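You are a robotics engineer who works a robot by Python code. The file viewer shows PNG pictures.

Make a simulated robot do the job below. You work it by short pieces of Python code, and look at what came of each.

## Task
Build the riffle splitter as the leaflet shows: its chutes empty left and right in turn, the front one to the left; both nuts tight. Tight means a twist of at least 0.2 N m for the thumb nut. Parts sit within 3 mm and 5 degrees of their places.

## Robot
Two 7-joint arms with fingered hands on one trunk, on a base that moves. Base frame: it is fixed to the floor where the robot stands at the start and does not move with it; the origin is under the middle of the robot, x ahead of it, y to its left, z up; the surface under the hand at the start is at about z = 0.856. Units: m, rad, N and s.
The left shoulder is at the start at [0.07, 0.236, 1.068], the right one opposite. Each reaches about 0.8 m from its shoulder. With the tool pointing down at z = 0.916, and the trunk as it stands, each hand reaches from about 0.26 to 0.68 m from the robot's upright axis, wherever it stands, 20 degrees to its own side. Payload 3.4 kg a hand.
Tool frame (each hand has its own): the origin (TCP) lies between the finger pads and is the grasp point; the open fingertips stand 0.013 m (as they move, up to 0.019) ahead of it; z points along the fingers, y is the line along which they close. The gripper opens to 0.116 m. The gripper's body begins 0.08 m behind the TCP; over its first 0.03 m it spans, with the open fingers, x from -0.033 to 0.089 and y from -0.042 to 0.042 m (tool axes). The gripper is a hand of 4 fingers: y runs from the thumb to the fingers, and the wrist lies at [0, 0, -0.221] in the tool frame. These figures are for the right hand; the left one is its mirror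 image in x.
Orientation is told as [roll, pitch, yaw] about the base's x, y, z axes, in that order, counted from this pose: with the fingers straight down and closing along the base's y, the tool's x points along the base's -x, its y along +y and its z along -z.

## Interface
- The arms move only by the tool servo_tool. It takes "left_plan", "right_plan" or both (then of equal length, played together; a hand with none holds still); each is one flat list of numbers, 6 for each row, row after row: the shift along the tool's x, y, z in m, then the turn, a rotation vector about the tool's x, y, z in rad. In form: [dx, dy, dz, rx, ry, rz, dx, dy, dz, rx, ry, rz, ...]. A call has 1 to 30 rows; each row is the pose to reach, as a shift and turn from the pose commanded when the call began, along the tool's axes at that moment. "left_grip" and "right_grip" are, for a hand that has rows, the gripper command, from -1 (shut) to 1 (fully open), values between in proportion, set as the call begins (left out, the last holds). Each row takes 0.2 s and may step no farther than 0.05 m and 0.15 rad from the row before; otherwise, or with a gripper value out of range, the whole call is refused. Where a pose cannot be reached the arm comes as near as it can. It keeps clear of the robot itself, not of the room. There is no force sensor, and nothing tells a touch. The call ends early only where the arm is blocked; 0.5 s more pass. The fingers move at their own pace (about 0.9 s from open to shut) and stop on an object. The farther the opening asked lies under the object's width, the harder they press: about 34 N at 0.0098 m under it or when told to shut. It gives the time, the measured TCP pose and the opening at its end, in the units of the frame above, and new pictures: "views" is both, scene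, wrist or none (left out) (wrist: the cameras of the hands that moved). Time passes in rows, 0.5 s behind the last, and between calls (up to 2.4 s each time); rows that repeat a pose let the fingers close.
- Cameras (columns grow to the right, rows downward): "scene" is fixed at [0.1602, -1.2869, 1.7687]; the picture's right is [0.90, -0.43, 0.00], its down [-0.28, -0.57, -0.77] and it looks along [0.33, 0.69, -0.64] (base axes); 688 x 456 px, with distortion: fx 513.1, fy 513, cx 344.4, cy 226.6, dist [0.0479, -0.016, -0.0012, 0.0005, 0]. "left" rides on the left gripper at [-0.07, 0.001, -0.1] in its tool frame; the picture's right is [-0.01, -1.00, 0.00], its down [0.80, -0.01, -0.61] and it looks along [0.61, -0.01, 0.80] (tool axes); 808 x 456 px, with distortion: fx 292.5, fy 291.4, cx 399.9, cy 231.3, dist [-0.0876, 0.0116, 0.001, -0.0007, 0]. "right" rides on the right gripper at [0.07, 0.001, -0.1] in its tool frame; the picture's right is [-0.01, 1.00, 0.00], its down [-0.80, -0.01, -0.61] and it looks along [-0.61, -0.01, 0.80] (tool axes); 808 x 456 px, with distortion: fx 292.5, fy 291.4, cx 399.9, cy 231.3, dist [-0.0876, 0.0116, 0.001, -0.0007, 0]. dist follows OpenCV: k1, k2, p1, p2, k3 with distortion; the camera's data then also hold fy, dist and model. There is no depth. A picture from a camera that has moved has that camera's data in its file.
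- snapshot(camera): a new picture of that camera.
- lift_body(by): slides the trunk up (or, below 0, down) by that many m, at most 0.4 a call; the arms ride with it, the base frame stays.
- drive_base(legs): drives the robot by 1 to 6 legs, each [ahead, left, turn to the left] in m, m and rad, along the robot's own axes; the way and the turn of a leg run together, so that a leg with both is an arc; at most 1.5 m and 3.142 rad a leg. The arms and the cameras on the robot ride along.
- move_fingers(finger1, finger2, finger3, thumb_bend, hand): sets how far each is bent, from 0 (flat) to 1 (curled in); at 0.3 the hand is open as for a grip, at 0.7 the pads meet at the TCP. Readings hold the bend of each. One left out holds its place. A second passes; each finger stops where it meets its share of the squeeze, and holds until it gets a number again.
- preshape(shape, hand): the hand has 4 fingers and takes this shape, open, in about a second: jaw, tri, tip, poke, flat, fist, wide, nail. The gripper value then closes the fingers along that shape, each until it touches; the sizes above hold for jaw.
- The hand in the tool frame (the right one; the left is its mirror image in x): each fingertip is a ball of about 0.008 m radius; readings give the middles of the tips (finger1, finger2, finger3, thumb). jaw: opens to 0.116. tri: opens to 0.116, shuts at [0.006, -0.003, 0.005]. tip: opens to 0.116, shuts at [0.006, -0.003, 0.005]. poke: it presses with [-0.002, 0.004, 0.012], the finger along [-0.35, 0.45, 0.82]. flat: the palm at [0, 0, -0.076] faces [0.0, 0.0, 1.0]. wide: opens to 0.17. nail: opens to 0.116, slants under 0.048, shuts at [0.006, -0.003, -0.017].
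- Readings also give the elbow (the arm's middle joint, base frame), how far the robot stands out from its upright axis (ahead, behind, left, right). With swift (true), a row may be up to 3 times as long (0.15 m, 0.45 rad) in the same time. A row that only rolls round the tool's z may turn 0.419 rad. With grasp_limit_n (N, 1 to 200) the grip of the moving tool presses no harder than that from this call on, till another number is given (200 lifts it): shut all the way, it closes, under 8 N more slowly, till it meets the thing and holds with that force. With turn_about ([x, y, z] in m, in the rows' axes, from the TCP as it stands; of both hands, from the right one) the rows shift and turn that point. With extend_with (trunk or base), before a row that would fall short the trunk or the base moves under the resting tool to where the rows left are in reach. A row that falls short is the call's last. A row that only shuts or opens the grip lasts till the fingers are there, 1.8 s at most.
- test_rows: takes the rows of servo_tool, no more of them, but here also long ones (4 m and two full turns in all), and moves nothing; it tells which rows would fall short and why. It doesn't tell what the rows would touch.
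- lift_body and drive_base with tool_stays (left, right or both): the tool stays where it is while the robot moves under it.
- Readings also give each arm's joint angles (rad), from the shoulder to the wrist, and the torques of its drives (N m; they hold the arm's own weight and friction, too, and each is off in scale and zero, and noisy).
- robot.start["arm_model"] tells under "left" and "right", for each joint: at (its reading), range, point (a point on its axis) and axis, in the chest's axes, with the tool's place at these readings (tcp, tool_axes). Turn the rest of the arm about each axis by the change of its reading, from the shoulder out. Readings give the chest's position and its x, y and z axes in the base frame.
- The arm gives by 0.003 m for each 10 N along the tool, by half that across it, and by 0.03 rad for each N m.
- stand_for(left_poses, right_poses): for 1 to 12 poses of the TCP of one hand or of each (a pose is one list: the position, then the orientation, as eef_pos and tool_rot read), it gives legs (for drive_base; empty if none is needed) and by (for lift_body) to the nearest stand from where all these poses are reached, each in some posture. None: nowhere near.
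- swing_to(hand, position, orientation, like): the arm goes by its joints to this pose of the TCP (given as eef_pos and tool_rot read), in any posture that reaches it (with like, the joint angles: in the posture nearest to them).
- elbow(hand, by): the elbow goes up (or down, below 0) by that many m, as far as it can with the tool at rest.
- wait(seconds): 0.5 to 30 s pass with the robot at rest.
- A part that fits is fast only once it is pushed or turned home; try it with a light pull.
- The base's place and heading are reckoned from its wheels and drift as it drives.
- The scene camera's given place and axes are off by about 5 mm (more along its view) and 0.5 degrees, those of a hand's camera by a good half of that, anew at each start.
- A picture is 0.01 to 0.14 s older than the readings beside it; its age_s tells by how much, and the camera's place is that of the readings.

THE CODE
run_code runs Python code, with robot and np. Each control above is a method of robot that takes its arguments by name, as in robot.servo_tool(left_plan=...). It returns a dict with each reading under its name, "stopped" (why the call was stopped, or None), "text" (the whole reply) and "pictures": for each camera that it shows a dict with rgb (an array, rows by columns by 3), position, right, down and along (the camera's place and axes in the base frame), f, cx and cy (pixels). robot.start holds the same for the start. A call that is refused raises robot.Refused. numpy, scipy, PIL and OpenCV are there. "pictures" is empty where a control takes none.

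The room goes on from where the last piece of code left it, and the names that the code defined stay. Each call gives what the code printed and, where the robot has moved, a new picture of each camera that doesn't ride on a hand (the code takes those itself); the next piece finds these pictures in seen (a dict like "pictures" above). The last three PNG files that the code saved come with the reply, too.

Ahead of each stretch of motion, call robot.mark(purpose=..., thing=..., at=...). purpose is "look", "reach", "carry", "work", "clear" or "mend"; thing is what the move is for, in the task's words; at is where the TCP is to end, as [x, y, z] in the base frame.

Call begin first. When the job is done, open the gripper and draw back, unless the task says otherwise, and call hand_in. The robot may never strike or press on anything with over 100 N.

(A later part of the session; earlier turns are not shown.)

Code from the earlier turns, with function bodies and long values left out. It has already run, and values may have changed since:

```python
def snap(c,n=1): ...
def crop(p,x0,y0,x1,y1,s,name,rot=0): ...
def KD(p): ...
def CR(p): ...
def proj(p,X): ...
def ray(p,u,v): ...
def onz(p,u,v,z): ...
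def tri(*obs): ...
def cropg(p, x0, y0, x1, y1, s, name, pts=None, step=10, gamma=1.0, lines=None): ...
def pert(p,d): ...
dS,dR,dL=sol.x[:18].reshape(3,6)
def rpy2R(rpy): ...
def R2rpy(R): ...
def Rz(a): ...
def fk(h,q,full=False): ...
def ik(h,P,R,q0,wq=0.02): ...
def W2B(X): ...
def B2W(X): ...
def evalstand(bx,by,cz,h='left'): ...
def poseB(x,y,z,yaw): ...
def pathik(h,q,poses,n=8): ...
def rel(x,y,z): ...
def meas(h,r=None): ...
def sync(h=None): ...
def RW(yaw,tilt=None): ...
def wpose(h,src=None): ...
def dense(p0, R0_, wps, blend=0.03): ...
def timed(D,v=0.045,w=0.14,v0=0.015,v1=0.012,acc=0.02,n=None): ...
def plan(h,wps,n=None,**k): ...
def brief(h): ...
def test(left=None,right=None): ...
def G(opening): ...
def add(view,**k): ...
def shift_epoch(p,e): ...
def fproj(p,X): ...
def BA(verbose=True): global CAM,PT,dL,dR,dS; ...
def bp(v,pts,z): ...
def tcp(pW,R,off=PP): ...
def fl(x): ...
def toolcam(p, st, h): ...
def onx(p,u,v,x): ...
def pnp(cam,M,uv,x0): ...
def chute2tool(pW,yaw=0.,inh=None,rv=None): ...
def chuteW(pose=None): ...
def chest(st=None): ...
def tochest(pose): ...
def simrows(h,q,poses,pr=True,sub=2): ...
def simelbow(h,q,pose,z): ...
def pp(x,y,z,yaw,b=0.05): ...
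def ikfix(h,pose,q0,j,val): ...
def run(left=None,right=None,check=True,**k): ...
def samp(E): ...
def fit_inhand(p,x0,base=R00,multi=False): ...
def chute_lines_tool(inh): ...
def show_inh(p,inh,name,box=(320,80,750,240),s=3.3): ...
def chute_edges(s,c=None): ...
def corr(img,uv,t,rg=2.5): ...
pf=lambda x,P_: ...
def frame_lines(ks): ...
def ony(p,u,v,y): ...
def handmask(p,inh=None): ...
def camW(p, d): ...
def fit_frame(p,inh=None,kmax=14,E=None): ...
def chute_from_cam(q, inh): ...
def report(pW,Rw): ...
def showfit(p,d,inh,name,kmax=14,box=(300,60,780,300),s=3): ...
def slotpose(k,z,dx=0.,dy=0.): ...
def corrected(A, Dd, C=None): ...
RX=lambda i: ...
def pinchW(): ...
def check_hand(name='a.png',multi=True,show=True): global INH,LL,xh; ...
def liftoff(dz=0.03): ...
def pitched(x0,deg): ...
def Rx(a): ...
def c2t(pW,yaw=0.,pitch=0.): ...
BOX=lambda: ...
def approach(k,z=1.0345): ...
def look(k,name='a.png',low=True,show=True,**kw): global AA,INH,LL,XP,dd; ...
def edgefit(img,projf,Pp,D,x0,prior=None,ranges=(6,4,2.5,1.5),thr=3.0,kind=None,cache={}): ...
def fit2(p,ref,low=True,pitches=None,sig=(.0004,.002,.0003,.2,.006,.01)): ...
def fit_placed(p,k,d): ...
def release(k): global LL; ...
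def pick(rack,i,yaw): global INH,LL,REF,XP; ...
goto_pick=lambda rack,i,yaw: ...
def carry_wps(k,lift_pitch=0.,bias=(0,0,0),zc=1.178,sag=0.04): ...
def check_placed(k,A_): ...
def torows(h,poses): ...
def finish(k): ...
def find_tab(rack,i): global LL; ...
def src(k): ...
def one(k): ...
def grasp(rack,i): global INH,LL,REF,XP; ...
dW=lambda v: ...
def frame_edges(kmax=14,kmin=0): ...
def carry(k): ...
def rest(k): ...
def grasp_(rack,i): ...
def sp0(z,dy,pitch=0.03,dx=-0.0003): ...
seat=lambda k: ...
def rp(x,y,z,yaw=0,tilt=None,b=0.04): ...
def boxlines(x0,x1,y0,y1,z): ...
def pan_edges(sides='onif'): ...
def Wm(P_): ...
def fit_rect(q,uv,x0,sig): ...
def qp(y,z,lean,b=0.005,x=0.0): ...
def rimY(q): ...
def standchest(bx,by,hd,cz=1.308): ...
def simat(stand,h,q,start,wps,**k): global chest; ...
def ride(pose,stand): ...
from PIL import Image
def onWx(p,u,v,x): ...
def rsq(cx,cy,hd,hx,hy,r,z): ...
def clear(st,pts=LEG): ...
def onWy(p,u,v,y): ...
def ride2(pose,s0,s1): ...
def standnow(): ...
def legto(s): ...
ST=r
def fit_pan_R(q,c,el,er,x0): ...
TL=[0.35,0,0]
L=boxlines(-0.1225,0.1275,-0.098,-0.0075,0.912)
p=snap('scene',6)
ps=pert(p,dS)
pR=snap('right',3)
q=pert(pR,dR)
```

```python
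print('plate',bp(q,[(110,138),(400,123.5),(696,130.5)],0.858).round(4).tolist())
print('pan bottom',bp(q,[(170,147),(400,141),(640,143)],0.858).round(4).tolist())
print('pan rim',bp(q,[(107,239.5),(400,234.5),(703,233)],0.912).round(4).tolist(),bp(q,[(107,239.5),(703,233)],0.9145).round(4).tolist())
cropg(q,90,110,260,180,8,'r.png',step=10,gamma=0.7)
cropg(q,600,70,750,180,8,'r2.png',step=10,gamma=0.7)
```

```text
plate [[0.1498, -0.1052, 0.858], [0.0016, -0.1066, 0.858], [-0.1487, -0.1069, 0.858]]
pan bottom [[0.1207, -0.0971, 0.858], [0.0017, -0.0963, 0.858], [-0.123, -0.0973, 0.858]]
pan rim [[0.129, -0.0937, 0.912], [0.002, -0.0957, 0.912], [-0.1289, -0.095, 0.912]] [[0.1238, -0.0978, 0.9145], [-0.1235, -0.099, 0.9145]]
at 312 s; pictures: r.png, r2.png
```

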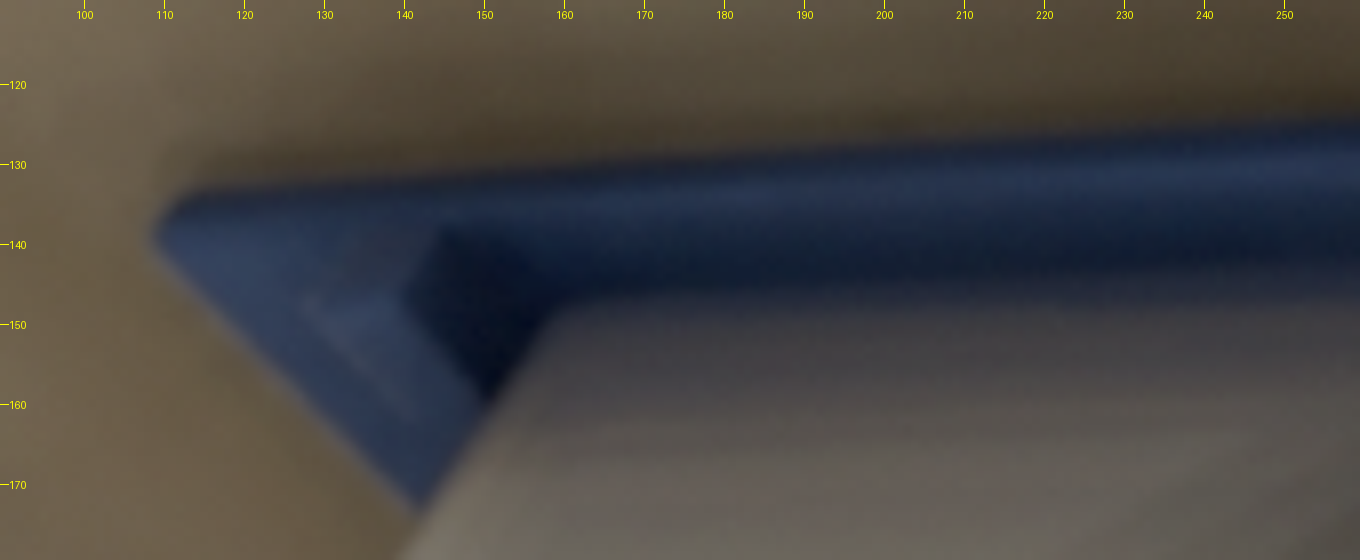

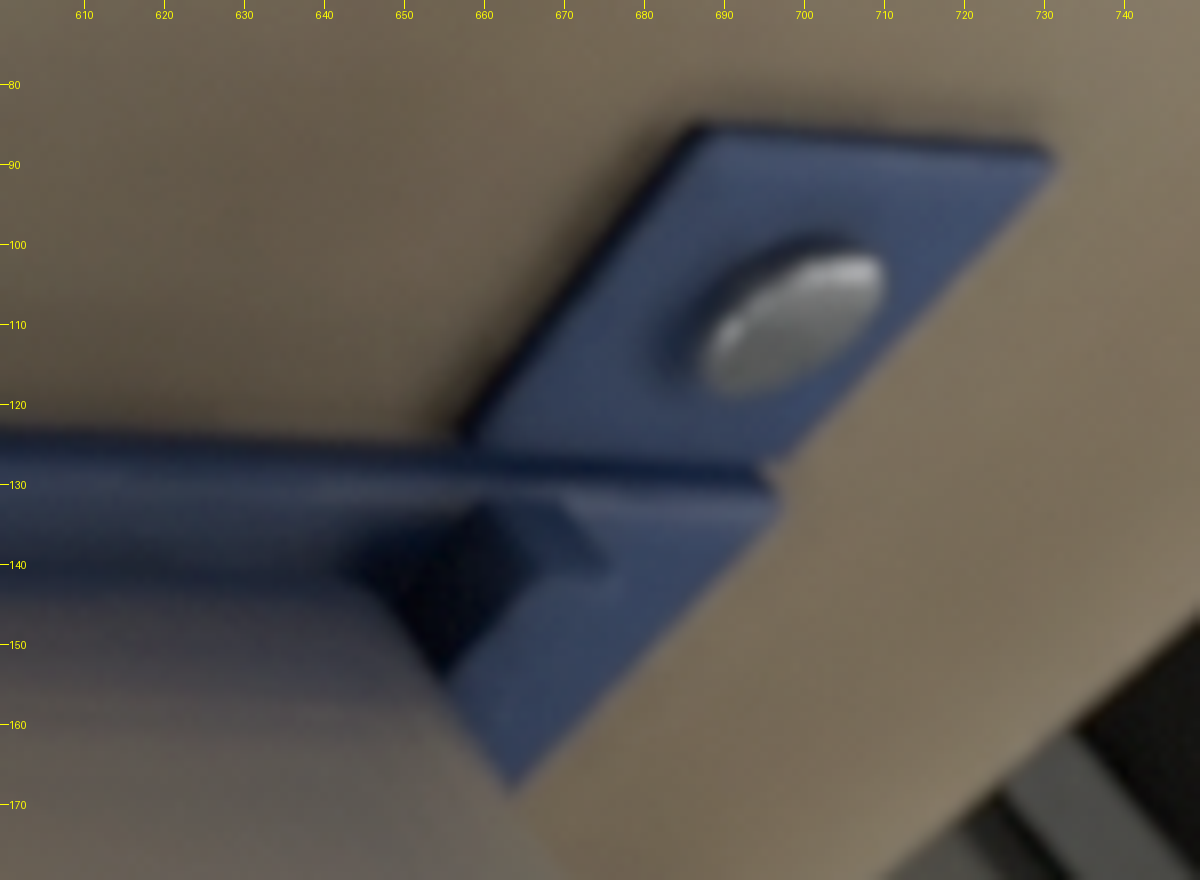

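```python
wR=[rp(0.0,-0.097,0.902,np.pi/2,TL,b=0.004),rp(0.0,-0.115,0.945,np.pi/2,TL,b=0.02),rp(-0.03,-0.20,1.04,np.pi/2,TL)]
wL=[rp(0.16,0.27,1.08,0.15,b=0.08),rp(0.258,0.20,0.985,-0.045)]
n=max(len(plan('right',wR,v0=0.006)),len(plan('left',wL)))
pr_=plan('right',wR,n=n,v0=0.006); pl=plan('left',wL,n=n); print(n)
simrows('right',ST['right_joint angles'],pr_); simrows('left',ST['left_joint angles'],pl)
robot.mark(purpose='reach',thing='hopper',at=list(map(float,W2B([0.258,0.20,0.90]))))
r=run(left=pl,right=pr_,right_grip=G(0.10))
pL=snap('left',4); ql=pert(pL,dL)
cropg(ql,0,0,808,456,2,'l.png',step=50,gamma=0.8)
pR=snap('right',4); q=pert(pR,dR)
cropg(q,0,0,808,456,2,'r.png',step=50,gamma=0.8,pts=Wm(np.array([[0.1405,0,1.049],[-0.1405,0,1.049]])))
```

```text
10
[ 1.46  1.21 -1.68  2.32 -1.55  1.15  0.96] maxerr 0.0 0.0 elbow [ 0.19 -0.48 -0.02]
[ 1.54  0.63 -1.88  1.07 -1.43  1.27 -1.08] maxerr 0.0 0.0 elbow [ 0.31  0.37 -0.02]
t=314.7 left W [0.2578 0.1987 0.9841] [-0.005 -0.001 -0.043] err [-0.2 -1.3 -0.9] open 0.042 q [1.552, 0.632, -1.888, 1.094, -1.426, 1.265, -1.065] stopped None
t=314.7 right W [-0.0261 -0.2008  1.0394] [-0.004 -0.35   1.569] err [ 3.9 -0.8 -0.6] open 0.1005 q [1.48, 1.22, -1.695, 2.32, -1.538, 1.147, 0.951] stopped None
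at 315 s; pictures: scene, l.png, r.png
```

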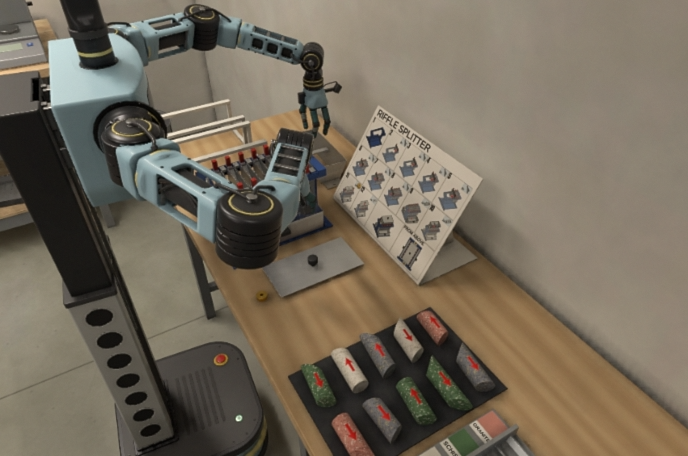

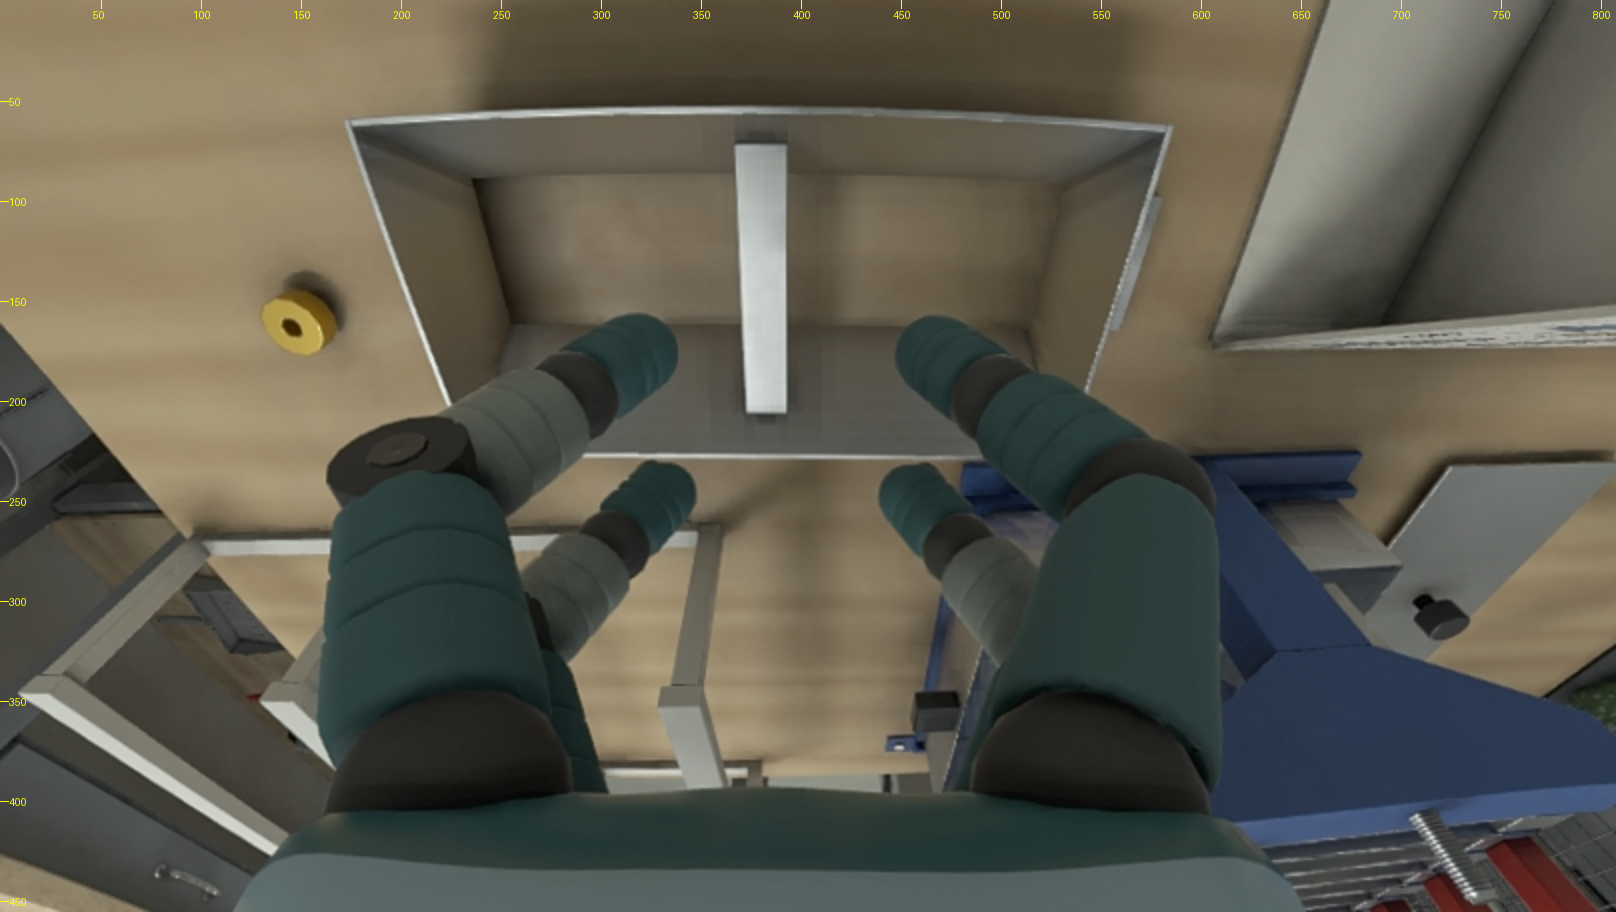

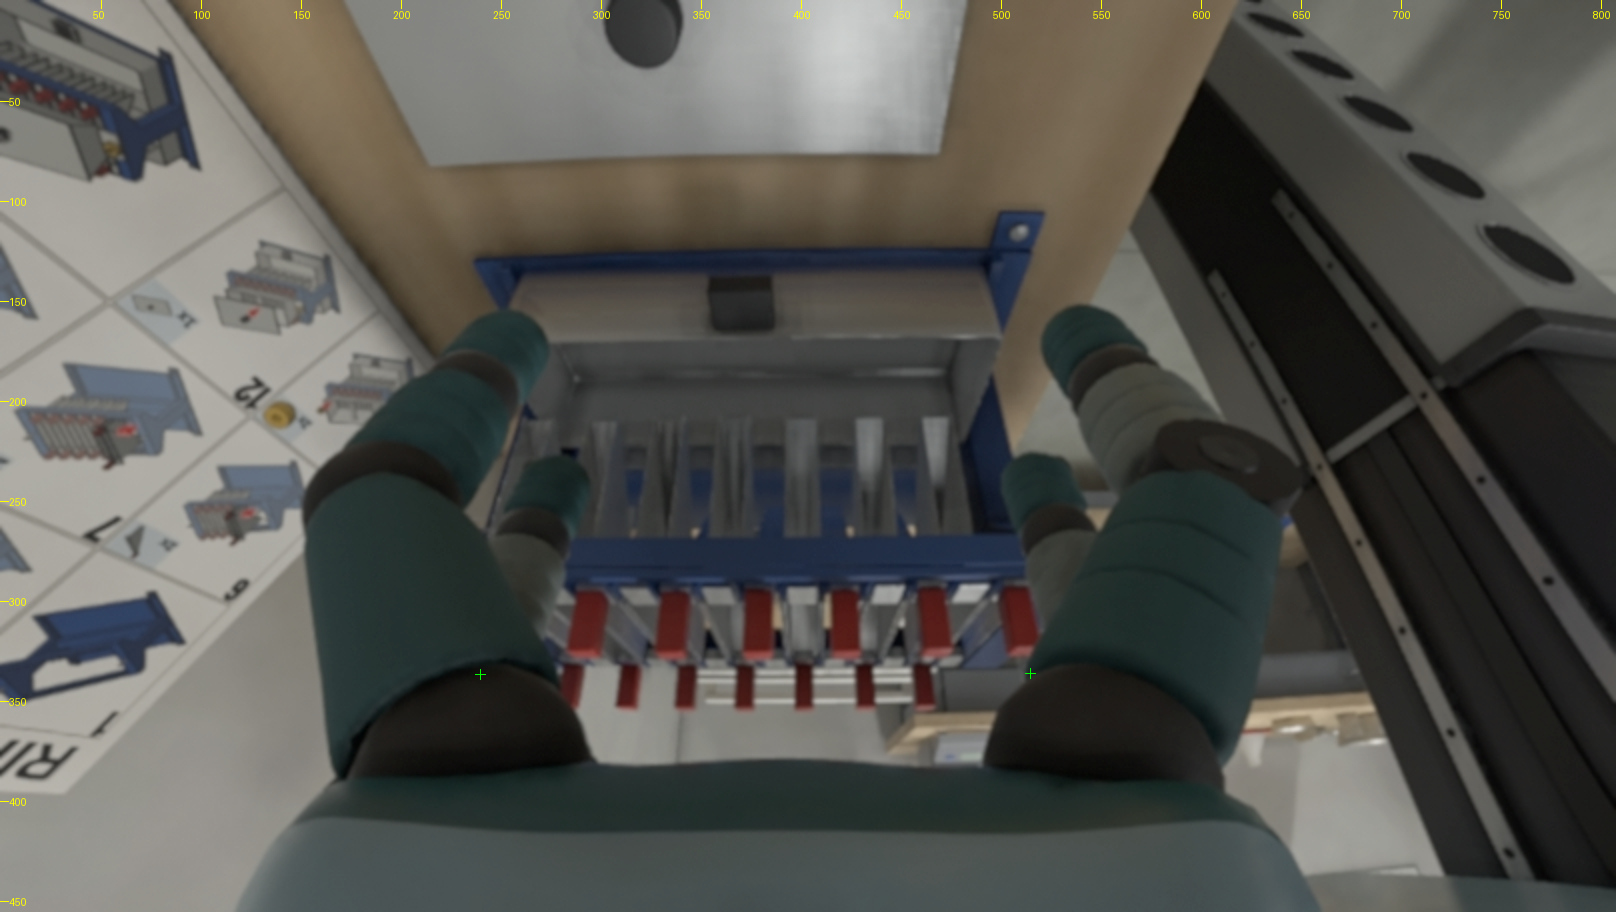

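```python
cropg(ql,160,40,400,240,6,'l.png',step=10)
cropg(ql,360,40,600,240,6,'l2.png',step=10)
im=Image.new('RGB',(1500,840))
cropg(ql,115,125,185,195,12,'t1.png',step=10); cropg(ql,695,395,750,456,12,'t2.png',step=10)
im.paste(Image.open('t1.png'),(0,0)); im.paste(Image.open('t2.png'),(840,0)); im.save('l3.png')
```

```text
at 315 s; pictures: t1.png, t2.png, l3.png
```

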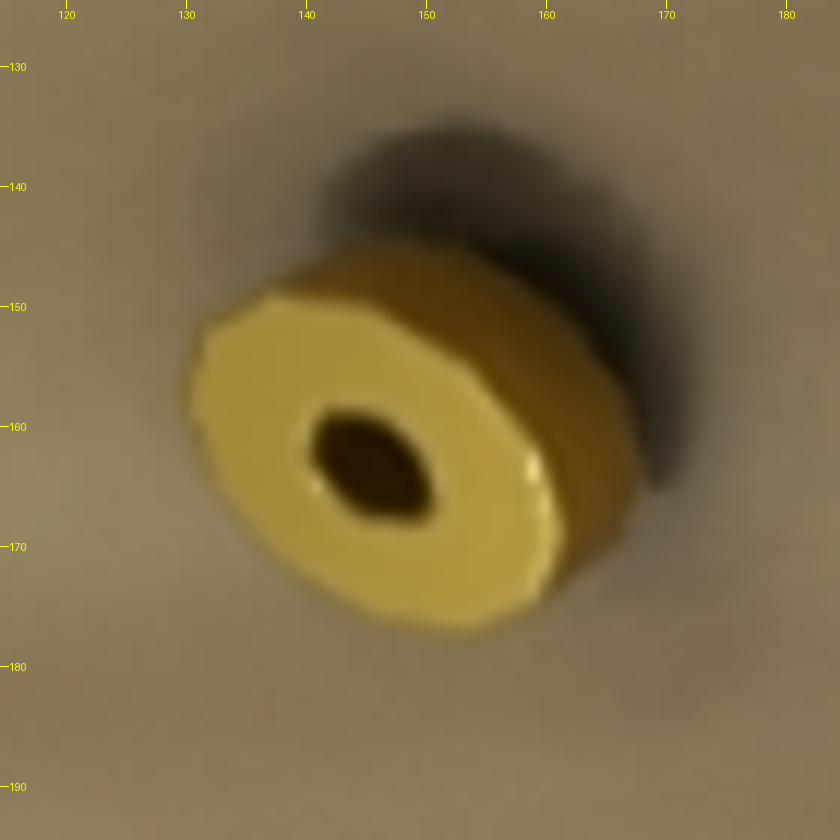

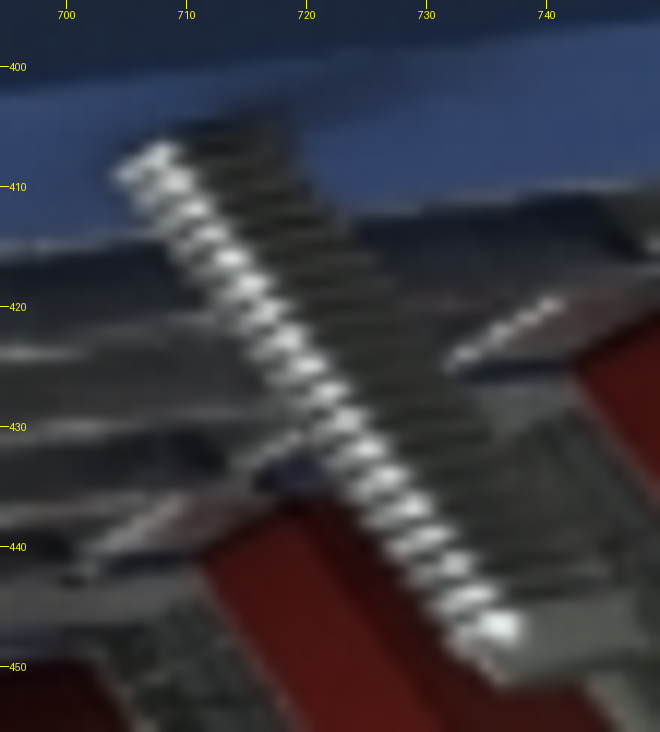

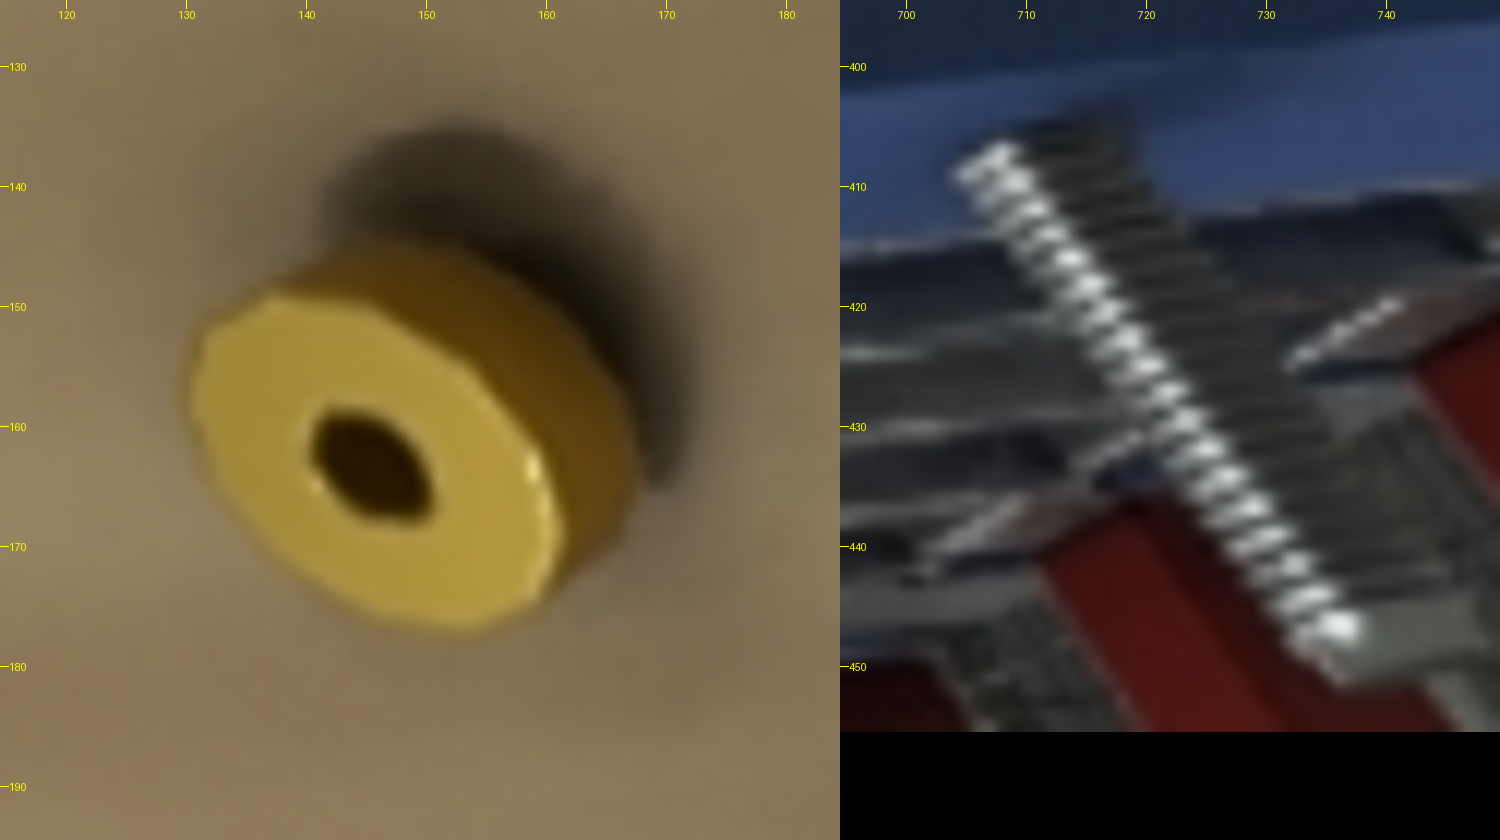

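View l.png

```text
The path l.png is not an absolute path, it should start with `/`. Maybe you meant /l.png?
```

```python
cropg(ql,160,40,400,240,6,'l.png',step=10)
cropg(ql,360,40,600,240,6,'l2.png',step=10)
```

```text
at 315 s; pictures: l.png, l2.png
```

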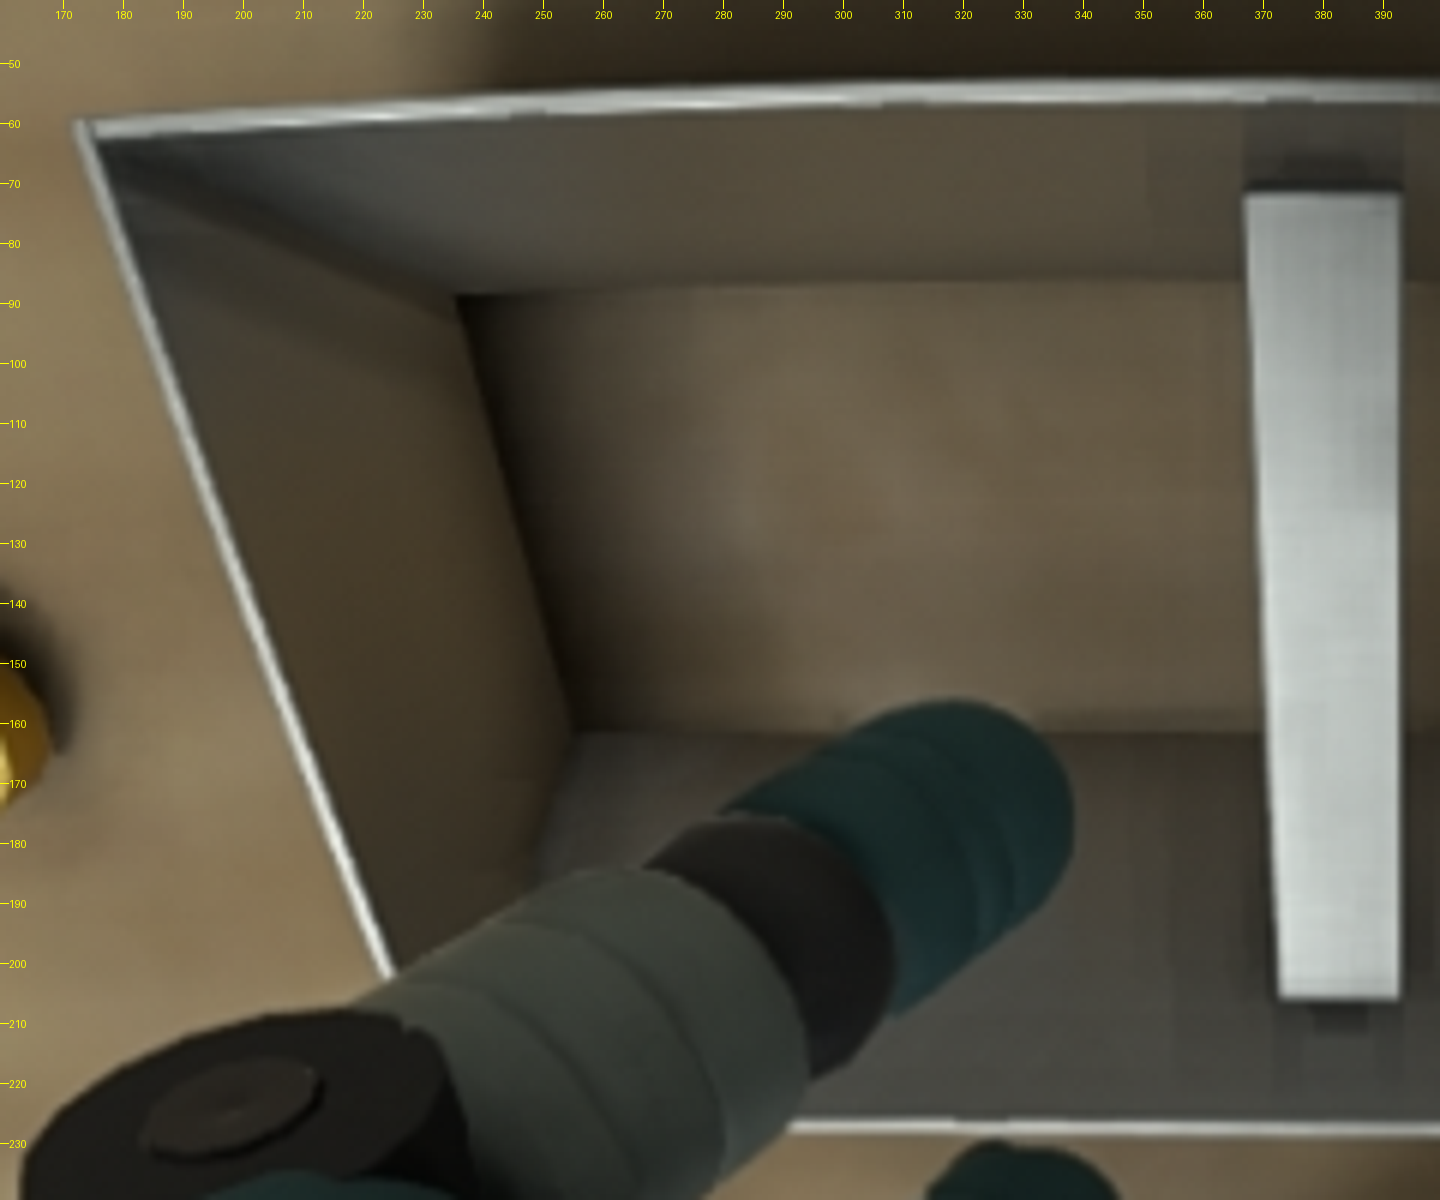

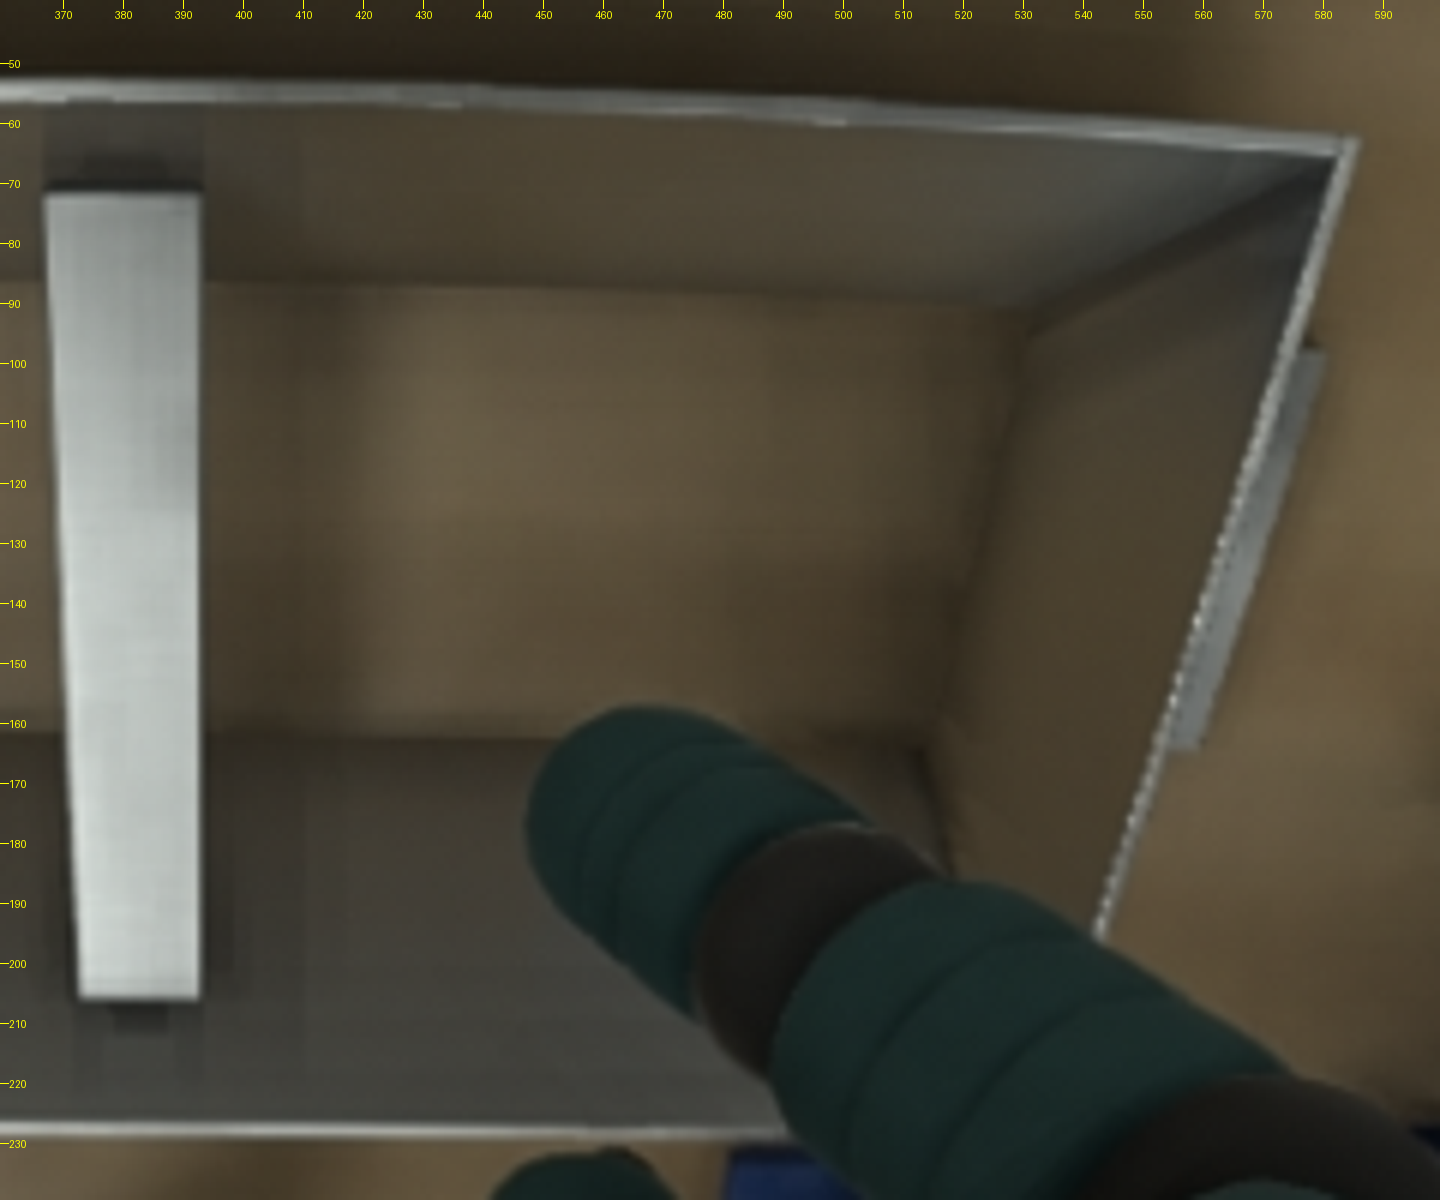

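```python
top=[(171.8,59.2),(586.3,62.2),(380,52.3),(223.5,202),(544,196),(292,228.3),(490,229.7)]
for z in (0.908,0.910,0.912): print(z,bp(ql,top,z)[:,:2].round(4).tolist())
bot=[(235.5,88.7),(531,91.3),(255.5,161.2),(514,163.7)]
print('bottom',bp(ql,bot,0.855)[:,:2].round(4).tolist())
bar=[(366.8,71.5),(393,71.5),(372.6,205.8),(392.8,205.8)]
for z in (0.89,0.895,0.90,0.905): print('bar',z,bp(ql,bar,z)[:,:2].round(4).tolist())
print('ear',bp(ql,[(580.5,97.5),(559,164.5)],0.858)[:,:2].round(4).tolist())
nut=[(137,149),(145.5,149.8),(153.7,155),(159.5,162),(161.6,169),(159.5,174.5),(153,177.2),(145,175.7),(137.5,171),(132,164.5),(129.8,157.5),(131.5,152)]
for z in(0.868,0.872,0.876):
    N=bp(ql,nut,z)[:,:2]; c=N.mean(0); print(z,c.round(4),np.linalg.norm(N-c,axis=1).round(4),bp(ql,[(145.5,163.3)],z)[0].round(4))
print('stud',onWx(ql,712,409,0.1405),onWx(ql,741,448.5,0.1405), bp(ql,[(712,408.5)],1.027))
p=snap('scene',6); ps=pert(p,dS)
cropg(ps,245,280,277,310,30,'c.png',step=5)
```

```text
0.908 [[0.3197, 0.3181], [0.3093, 0.0853], [0.3147, 0.2008], [0.2247, 0.3227], [0.2213, 0.0886], [0.1986, 0.2771], [0.1918, 0.124]]
0.91 [[0.3198, 0.3166], [0.3095, 0.0864], [0.3149, 0.2006], [0.2259, 0.3213], [0.2225, 0.0898], [0.2001, 0.2762], [0.1933, 0.1247]]
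0.912 [[0.3199, 0.3152], [0.3098, 0.0876], [0.315, 0.2005], [0.227, 0.3198], [0.2237, 0.0909], [0.2016, 0.2752], [0.1949, 0.1254]]
bottom [[0.2923, 0.3142], [0.2822, 0.0918], [0.2329, 0.3167], [0.2226, 0.094]]
bar 0.89 [[0.3029, 0.2105], [0.3023, 0.1946], [0.2054, 0.2152], [0.2048, 0.1991]]
bar 0.895 [[0.3036, 0.21], [0.303, 0.1945], [0.2085, 0.2146], [0.208, 0.1989]]
bar 0.9 [[0.3043, 0.2095], [0.3037, 0.1944], [0.2117, 0.214], [0.2111, 0.1987]]
bar 0.905 [[0.3049, 0.209], [0.3044, 0.1943], [0.2148, 0.2134], [0.2143, 0.1985]]
ear [[0.2787, 0.0529], [0.2227, 0.0549]]
0.868 [0.2429 0.4077] [0.013  0.0134 0.0134 0.0137 0.0137 0.0135 0.0133 0.0133 0.0133 0.0134 0.0133 0.013 ] [0.2429 0.4077 0.868 ]
0.872 [0.2445 0.4037] [0.0127 0.0132 0.0132 0.0134 0.0135 0.0132 0.013  0.0131 0.0131 0.0132 0.013  0.0128] [0.2445 0.4037 0.872 ]
0.876 [0.2461 0.3998] [0.0125 0.013  0.0129 0.0132 0.0132 0.013  0.0128 0.0128 0.0128 0.0129 0.0128 0.0126] [0.2461 0.3997 0.876 ]
stud [0.1405 0.0027 1.0299] [0.1405 0.0027 1.0514] [[ 0.132 -0.006  1.027]]
at 315 s; pictures: c.png
```

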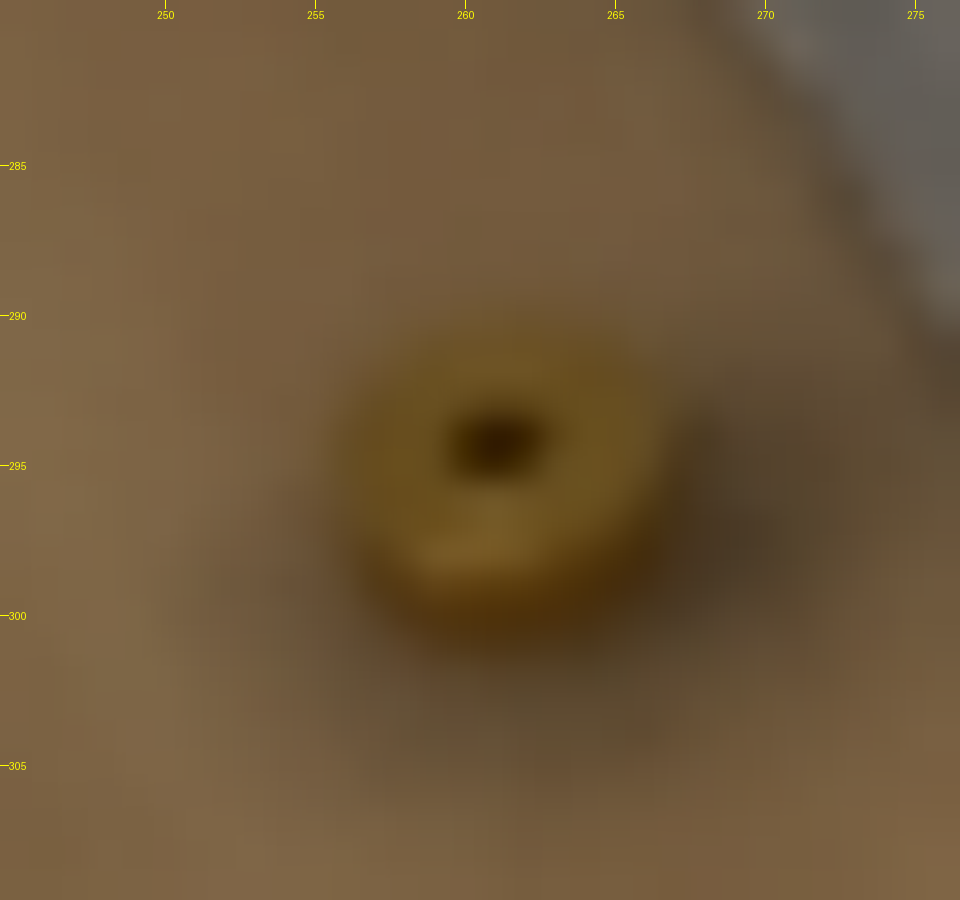

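```python
ql_hov=ql
r=run(left=plan('left',[rp(0.2575,0.2052,0.94,-0.047,b=0.02),rp(0.2575,0.2052,0.898,-0.047)],v=0.03,v1=0.008),left_grip=G(0.034))
pL=snap('left',4); ql=pert(pL,dL); ql_pre=ql; ST_pre=ST
cropg(ql,0,0,808,456,2,'l.png',step=50,gamma=0.8)
```

```text
t=316.2 left W [0.2605 0.204  0.8981] [-0.    -0.001 -0.052] err [ 3.  -1.2  0.1] open 0.035 q [1.363, 0.524, -1.89, 0.874, -1.436, 1.129, -1.168] stopped None
at 316 s; pictures: scene, l.png
```

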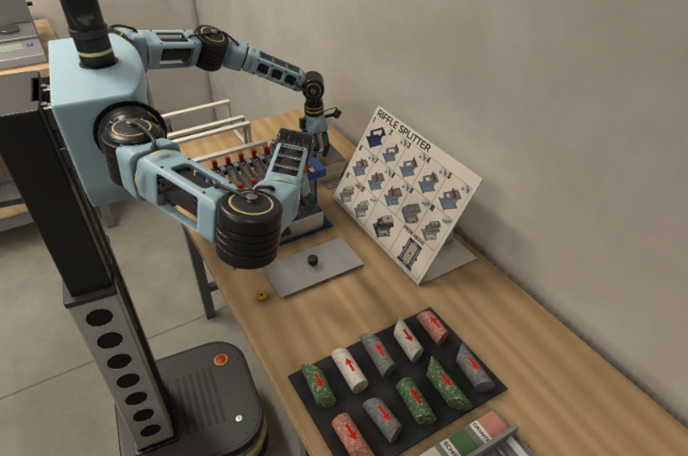

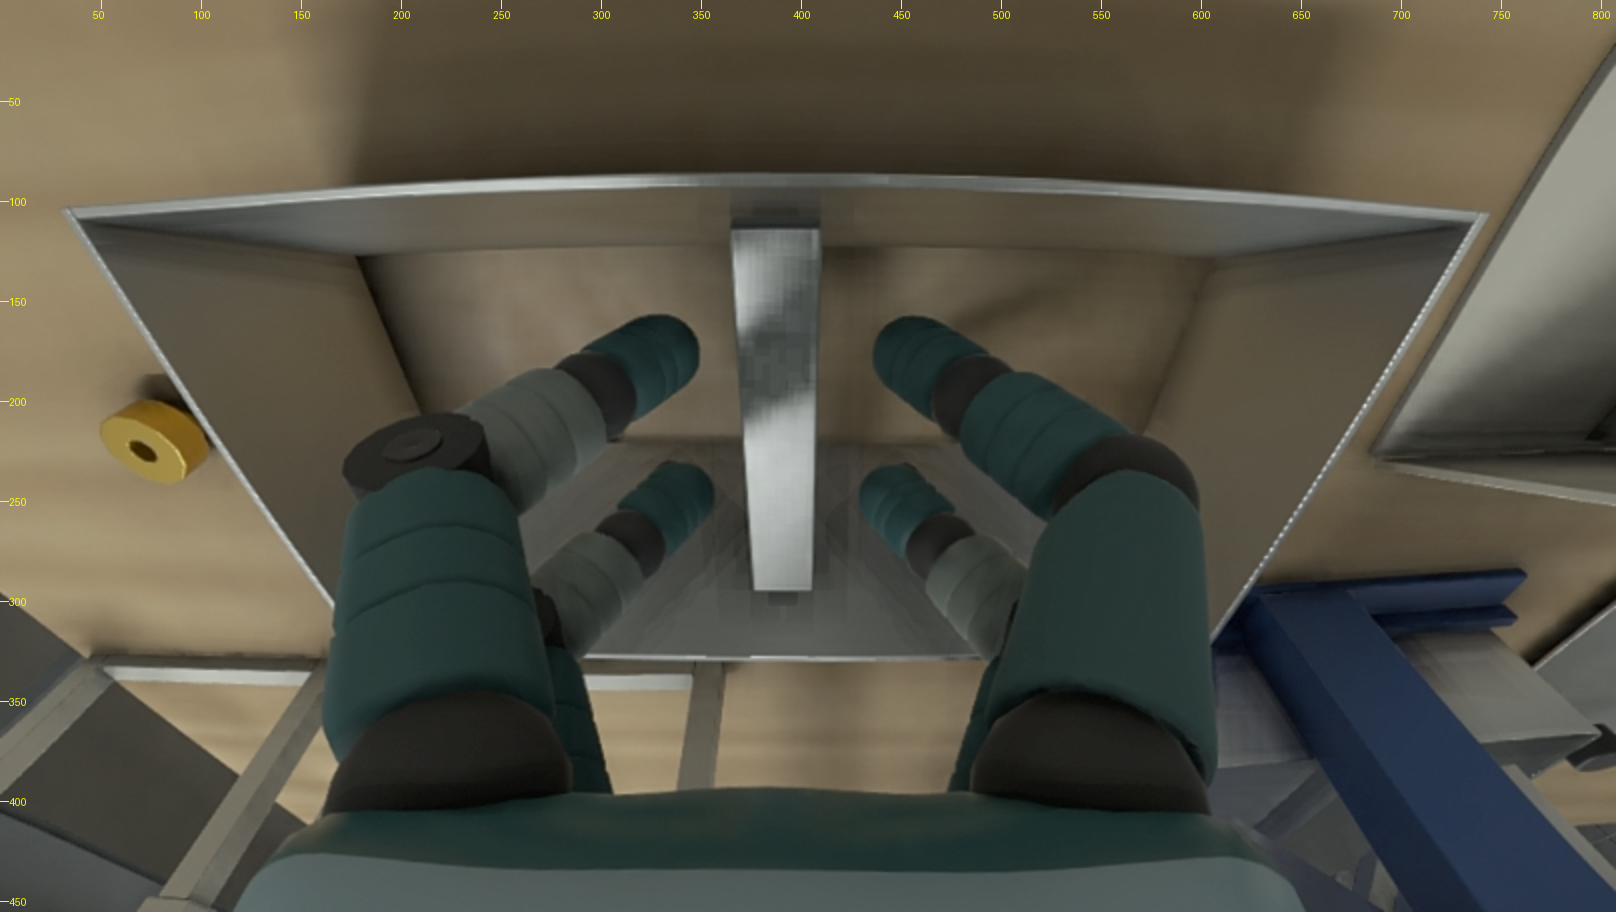

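```python
im=Image.new('RGB',(1500,1000))
cropg(ql,20,90,70,130,10,'t1.png'); im.paste(Image.open('t1.png'),(0,0))
cropg(ql,710,90,760,130,10,'t1.png'); im.paste(Image.open('t1.png'),(500,0))
cropg(ql,360,80,420,125,8,'t1.png'); im.paste(Image.open('t1.png'),(1000,0))
cropg(ql,40,185,115,250,9,'t1.png'); im.paste(Image.open('t1.png'),(0,410))
cropg(ql,360,280,420,340,9,'t1.png'); im.paste(Image.open('t1.png'),(700,410))
im.save('l3.png')
import os; os.remove('t1.png')
for nm,a,b in [('TL',(171.8,59.2),(30.5,103)),('TR',(586.3,62.2),(745,106.5)),('bar1',(366.8,71.5),(365.3,114)),('bar2',(393,71.5),(409.5,114)),('bar3',(372.6,205.8),(376,294.5)),('bar4',(392.8,205.8),(405,294.5)),('nut',(145.5,163.3),(71,224.7)),('BL',(235.5,88.7),(177.5,127.5))]:
    X=tri((ql_hov,*a),(ql,*b)); print(nm,B2W(X[0]).round(4),X[1])
```

```text
TL [0.3195 0.3123 0.916 ] [array([0.6, 1.3]), array([-1.8, -2.1])]
TR [0.3088 0.0886 0.9133] [array([-0.9,  2.1]), array([ 2.6, -3.4])]
bar1 [0.3064 0.2083 0.9157] [array([-0.6, -0.1]), array([1.1, 0.2])]
bar2 [0.305  0.195  0.9111] [array([-1.5,  0.6]), array([ 2.8, -1. ])]
bar3 [0.2135 0.2142 0.9028] [array([-0.8, -0. ]), array([ 1.2, -0. ])]
bar4 [0.2127 0.1993 0.9026] [array([-0.9,  0.1]), array([ 1.4, -0.1])]
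nut [0.2442 0.4035 0.8721] [array([0.3, 0.3]), array([-0.5, -0.4])]
BL [0.2928 0.3105 0.8616] [array([0.5, 0.7]), array([-0.9, -1. ])]
at 316 s; pictures: l3.png
```

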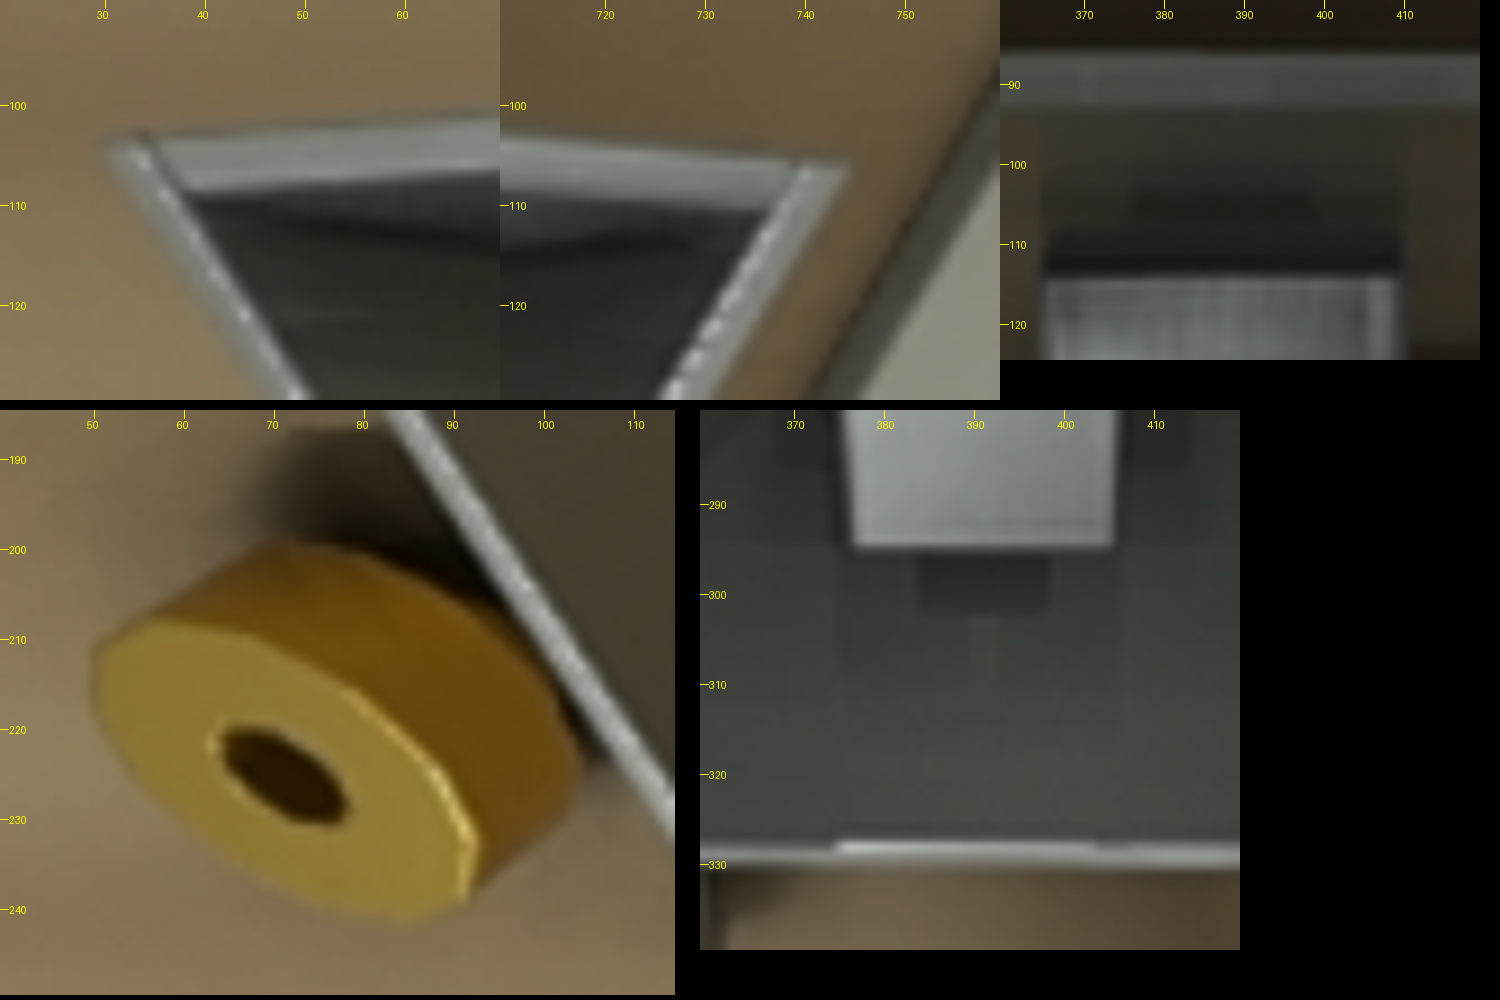

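```python
s0=pert(robot.start['pictures']['scene'],dS)
def barlines(z0,z1):
    R=Rz(-0.045); c=np.array([0.2575,0.2042-0.003,0])
    P=lambda x,y,z:W2B(c+R@np.array([x,y,z]))
    return [(P(-.046,-.0075,z),P(.046,-.0075,z)) for z in(z0,z1)]
cropg(s0,285,120,355,200,14,'c.png',step=5)
cropg(s0,285,120,355,200,14,'c2.png',step=5,lines=barlines(0.902,0.887))
best=[]
for k,v in CAM.items():
    try:
        uv=proj(v,Wm(np.array([[0.2575,0.2,0.9]])))[0]; d=np.linalg.norm(v['position']-W2B([0.2575,0.2,0.9]))
        print(k,uv.round(),round(d,2),B2W(v['position']).round(2))
    except Exception as e: print(k,e)
```

```text
S0 [314. 151.] 1.67 [-0.38 -1.08  1.77]
R0 [455. 255.] 0.61 [-0.15  0.13  1.34]
L0 [ 729. -587.] 0.55 [0.   0.42 1.34]
L1 [ 459. -367.] 0.5 [0.01 0.24 1.34]
R1 [528. 245.] 0.64 [-0.12 -0.06  1.34]
L2 [533. 260.] 0.4 [0.09 0.45 1.16]
R2 [682. 256.] 0.8 [-0.12 -0.38  1.31]
L3 [ 905. -446.] 0.3 [0.13 0.37 1.12]
L8 [ 419. -105.] 0.41 [0.15 0.14 1.29]
L10 [ 256. -125.] 0.33 [0.16 0.03 1.16]
at 316 s; pictures: c.png, c2.png
```

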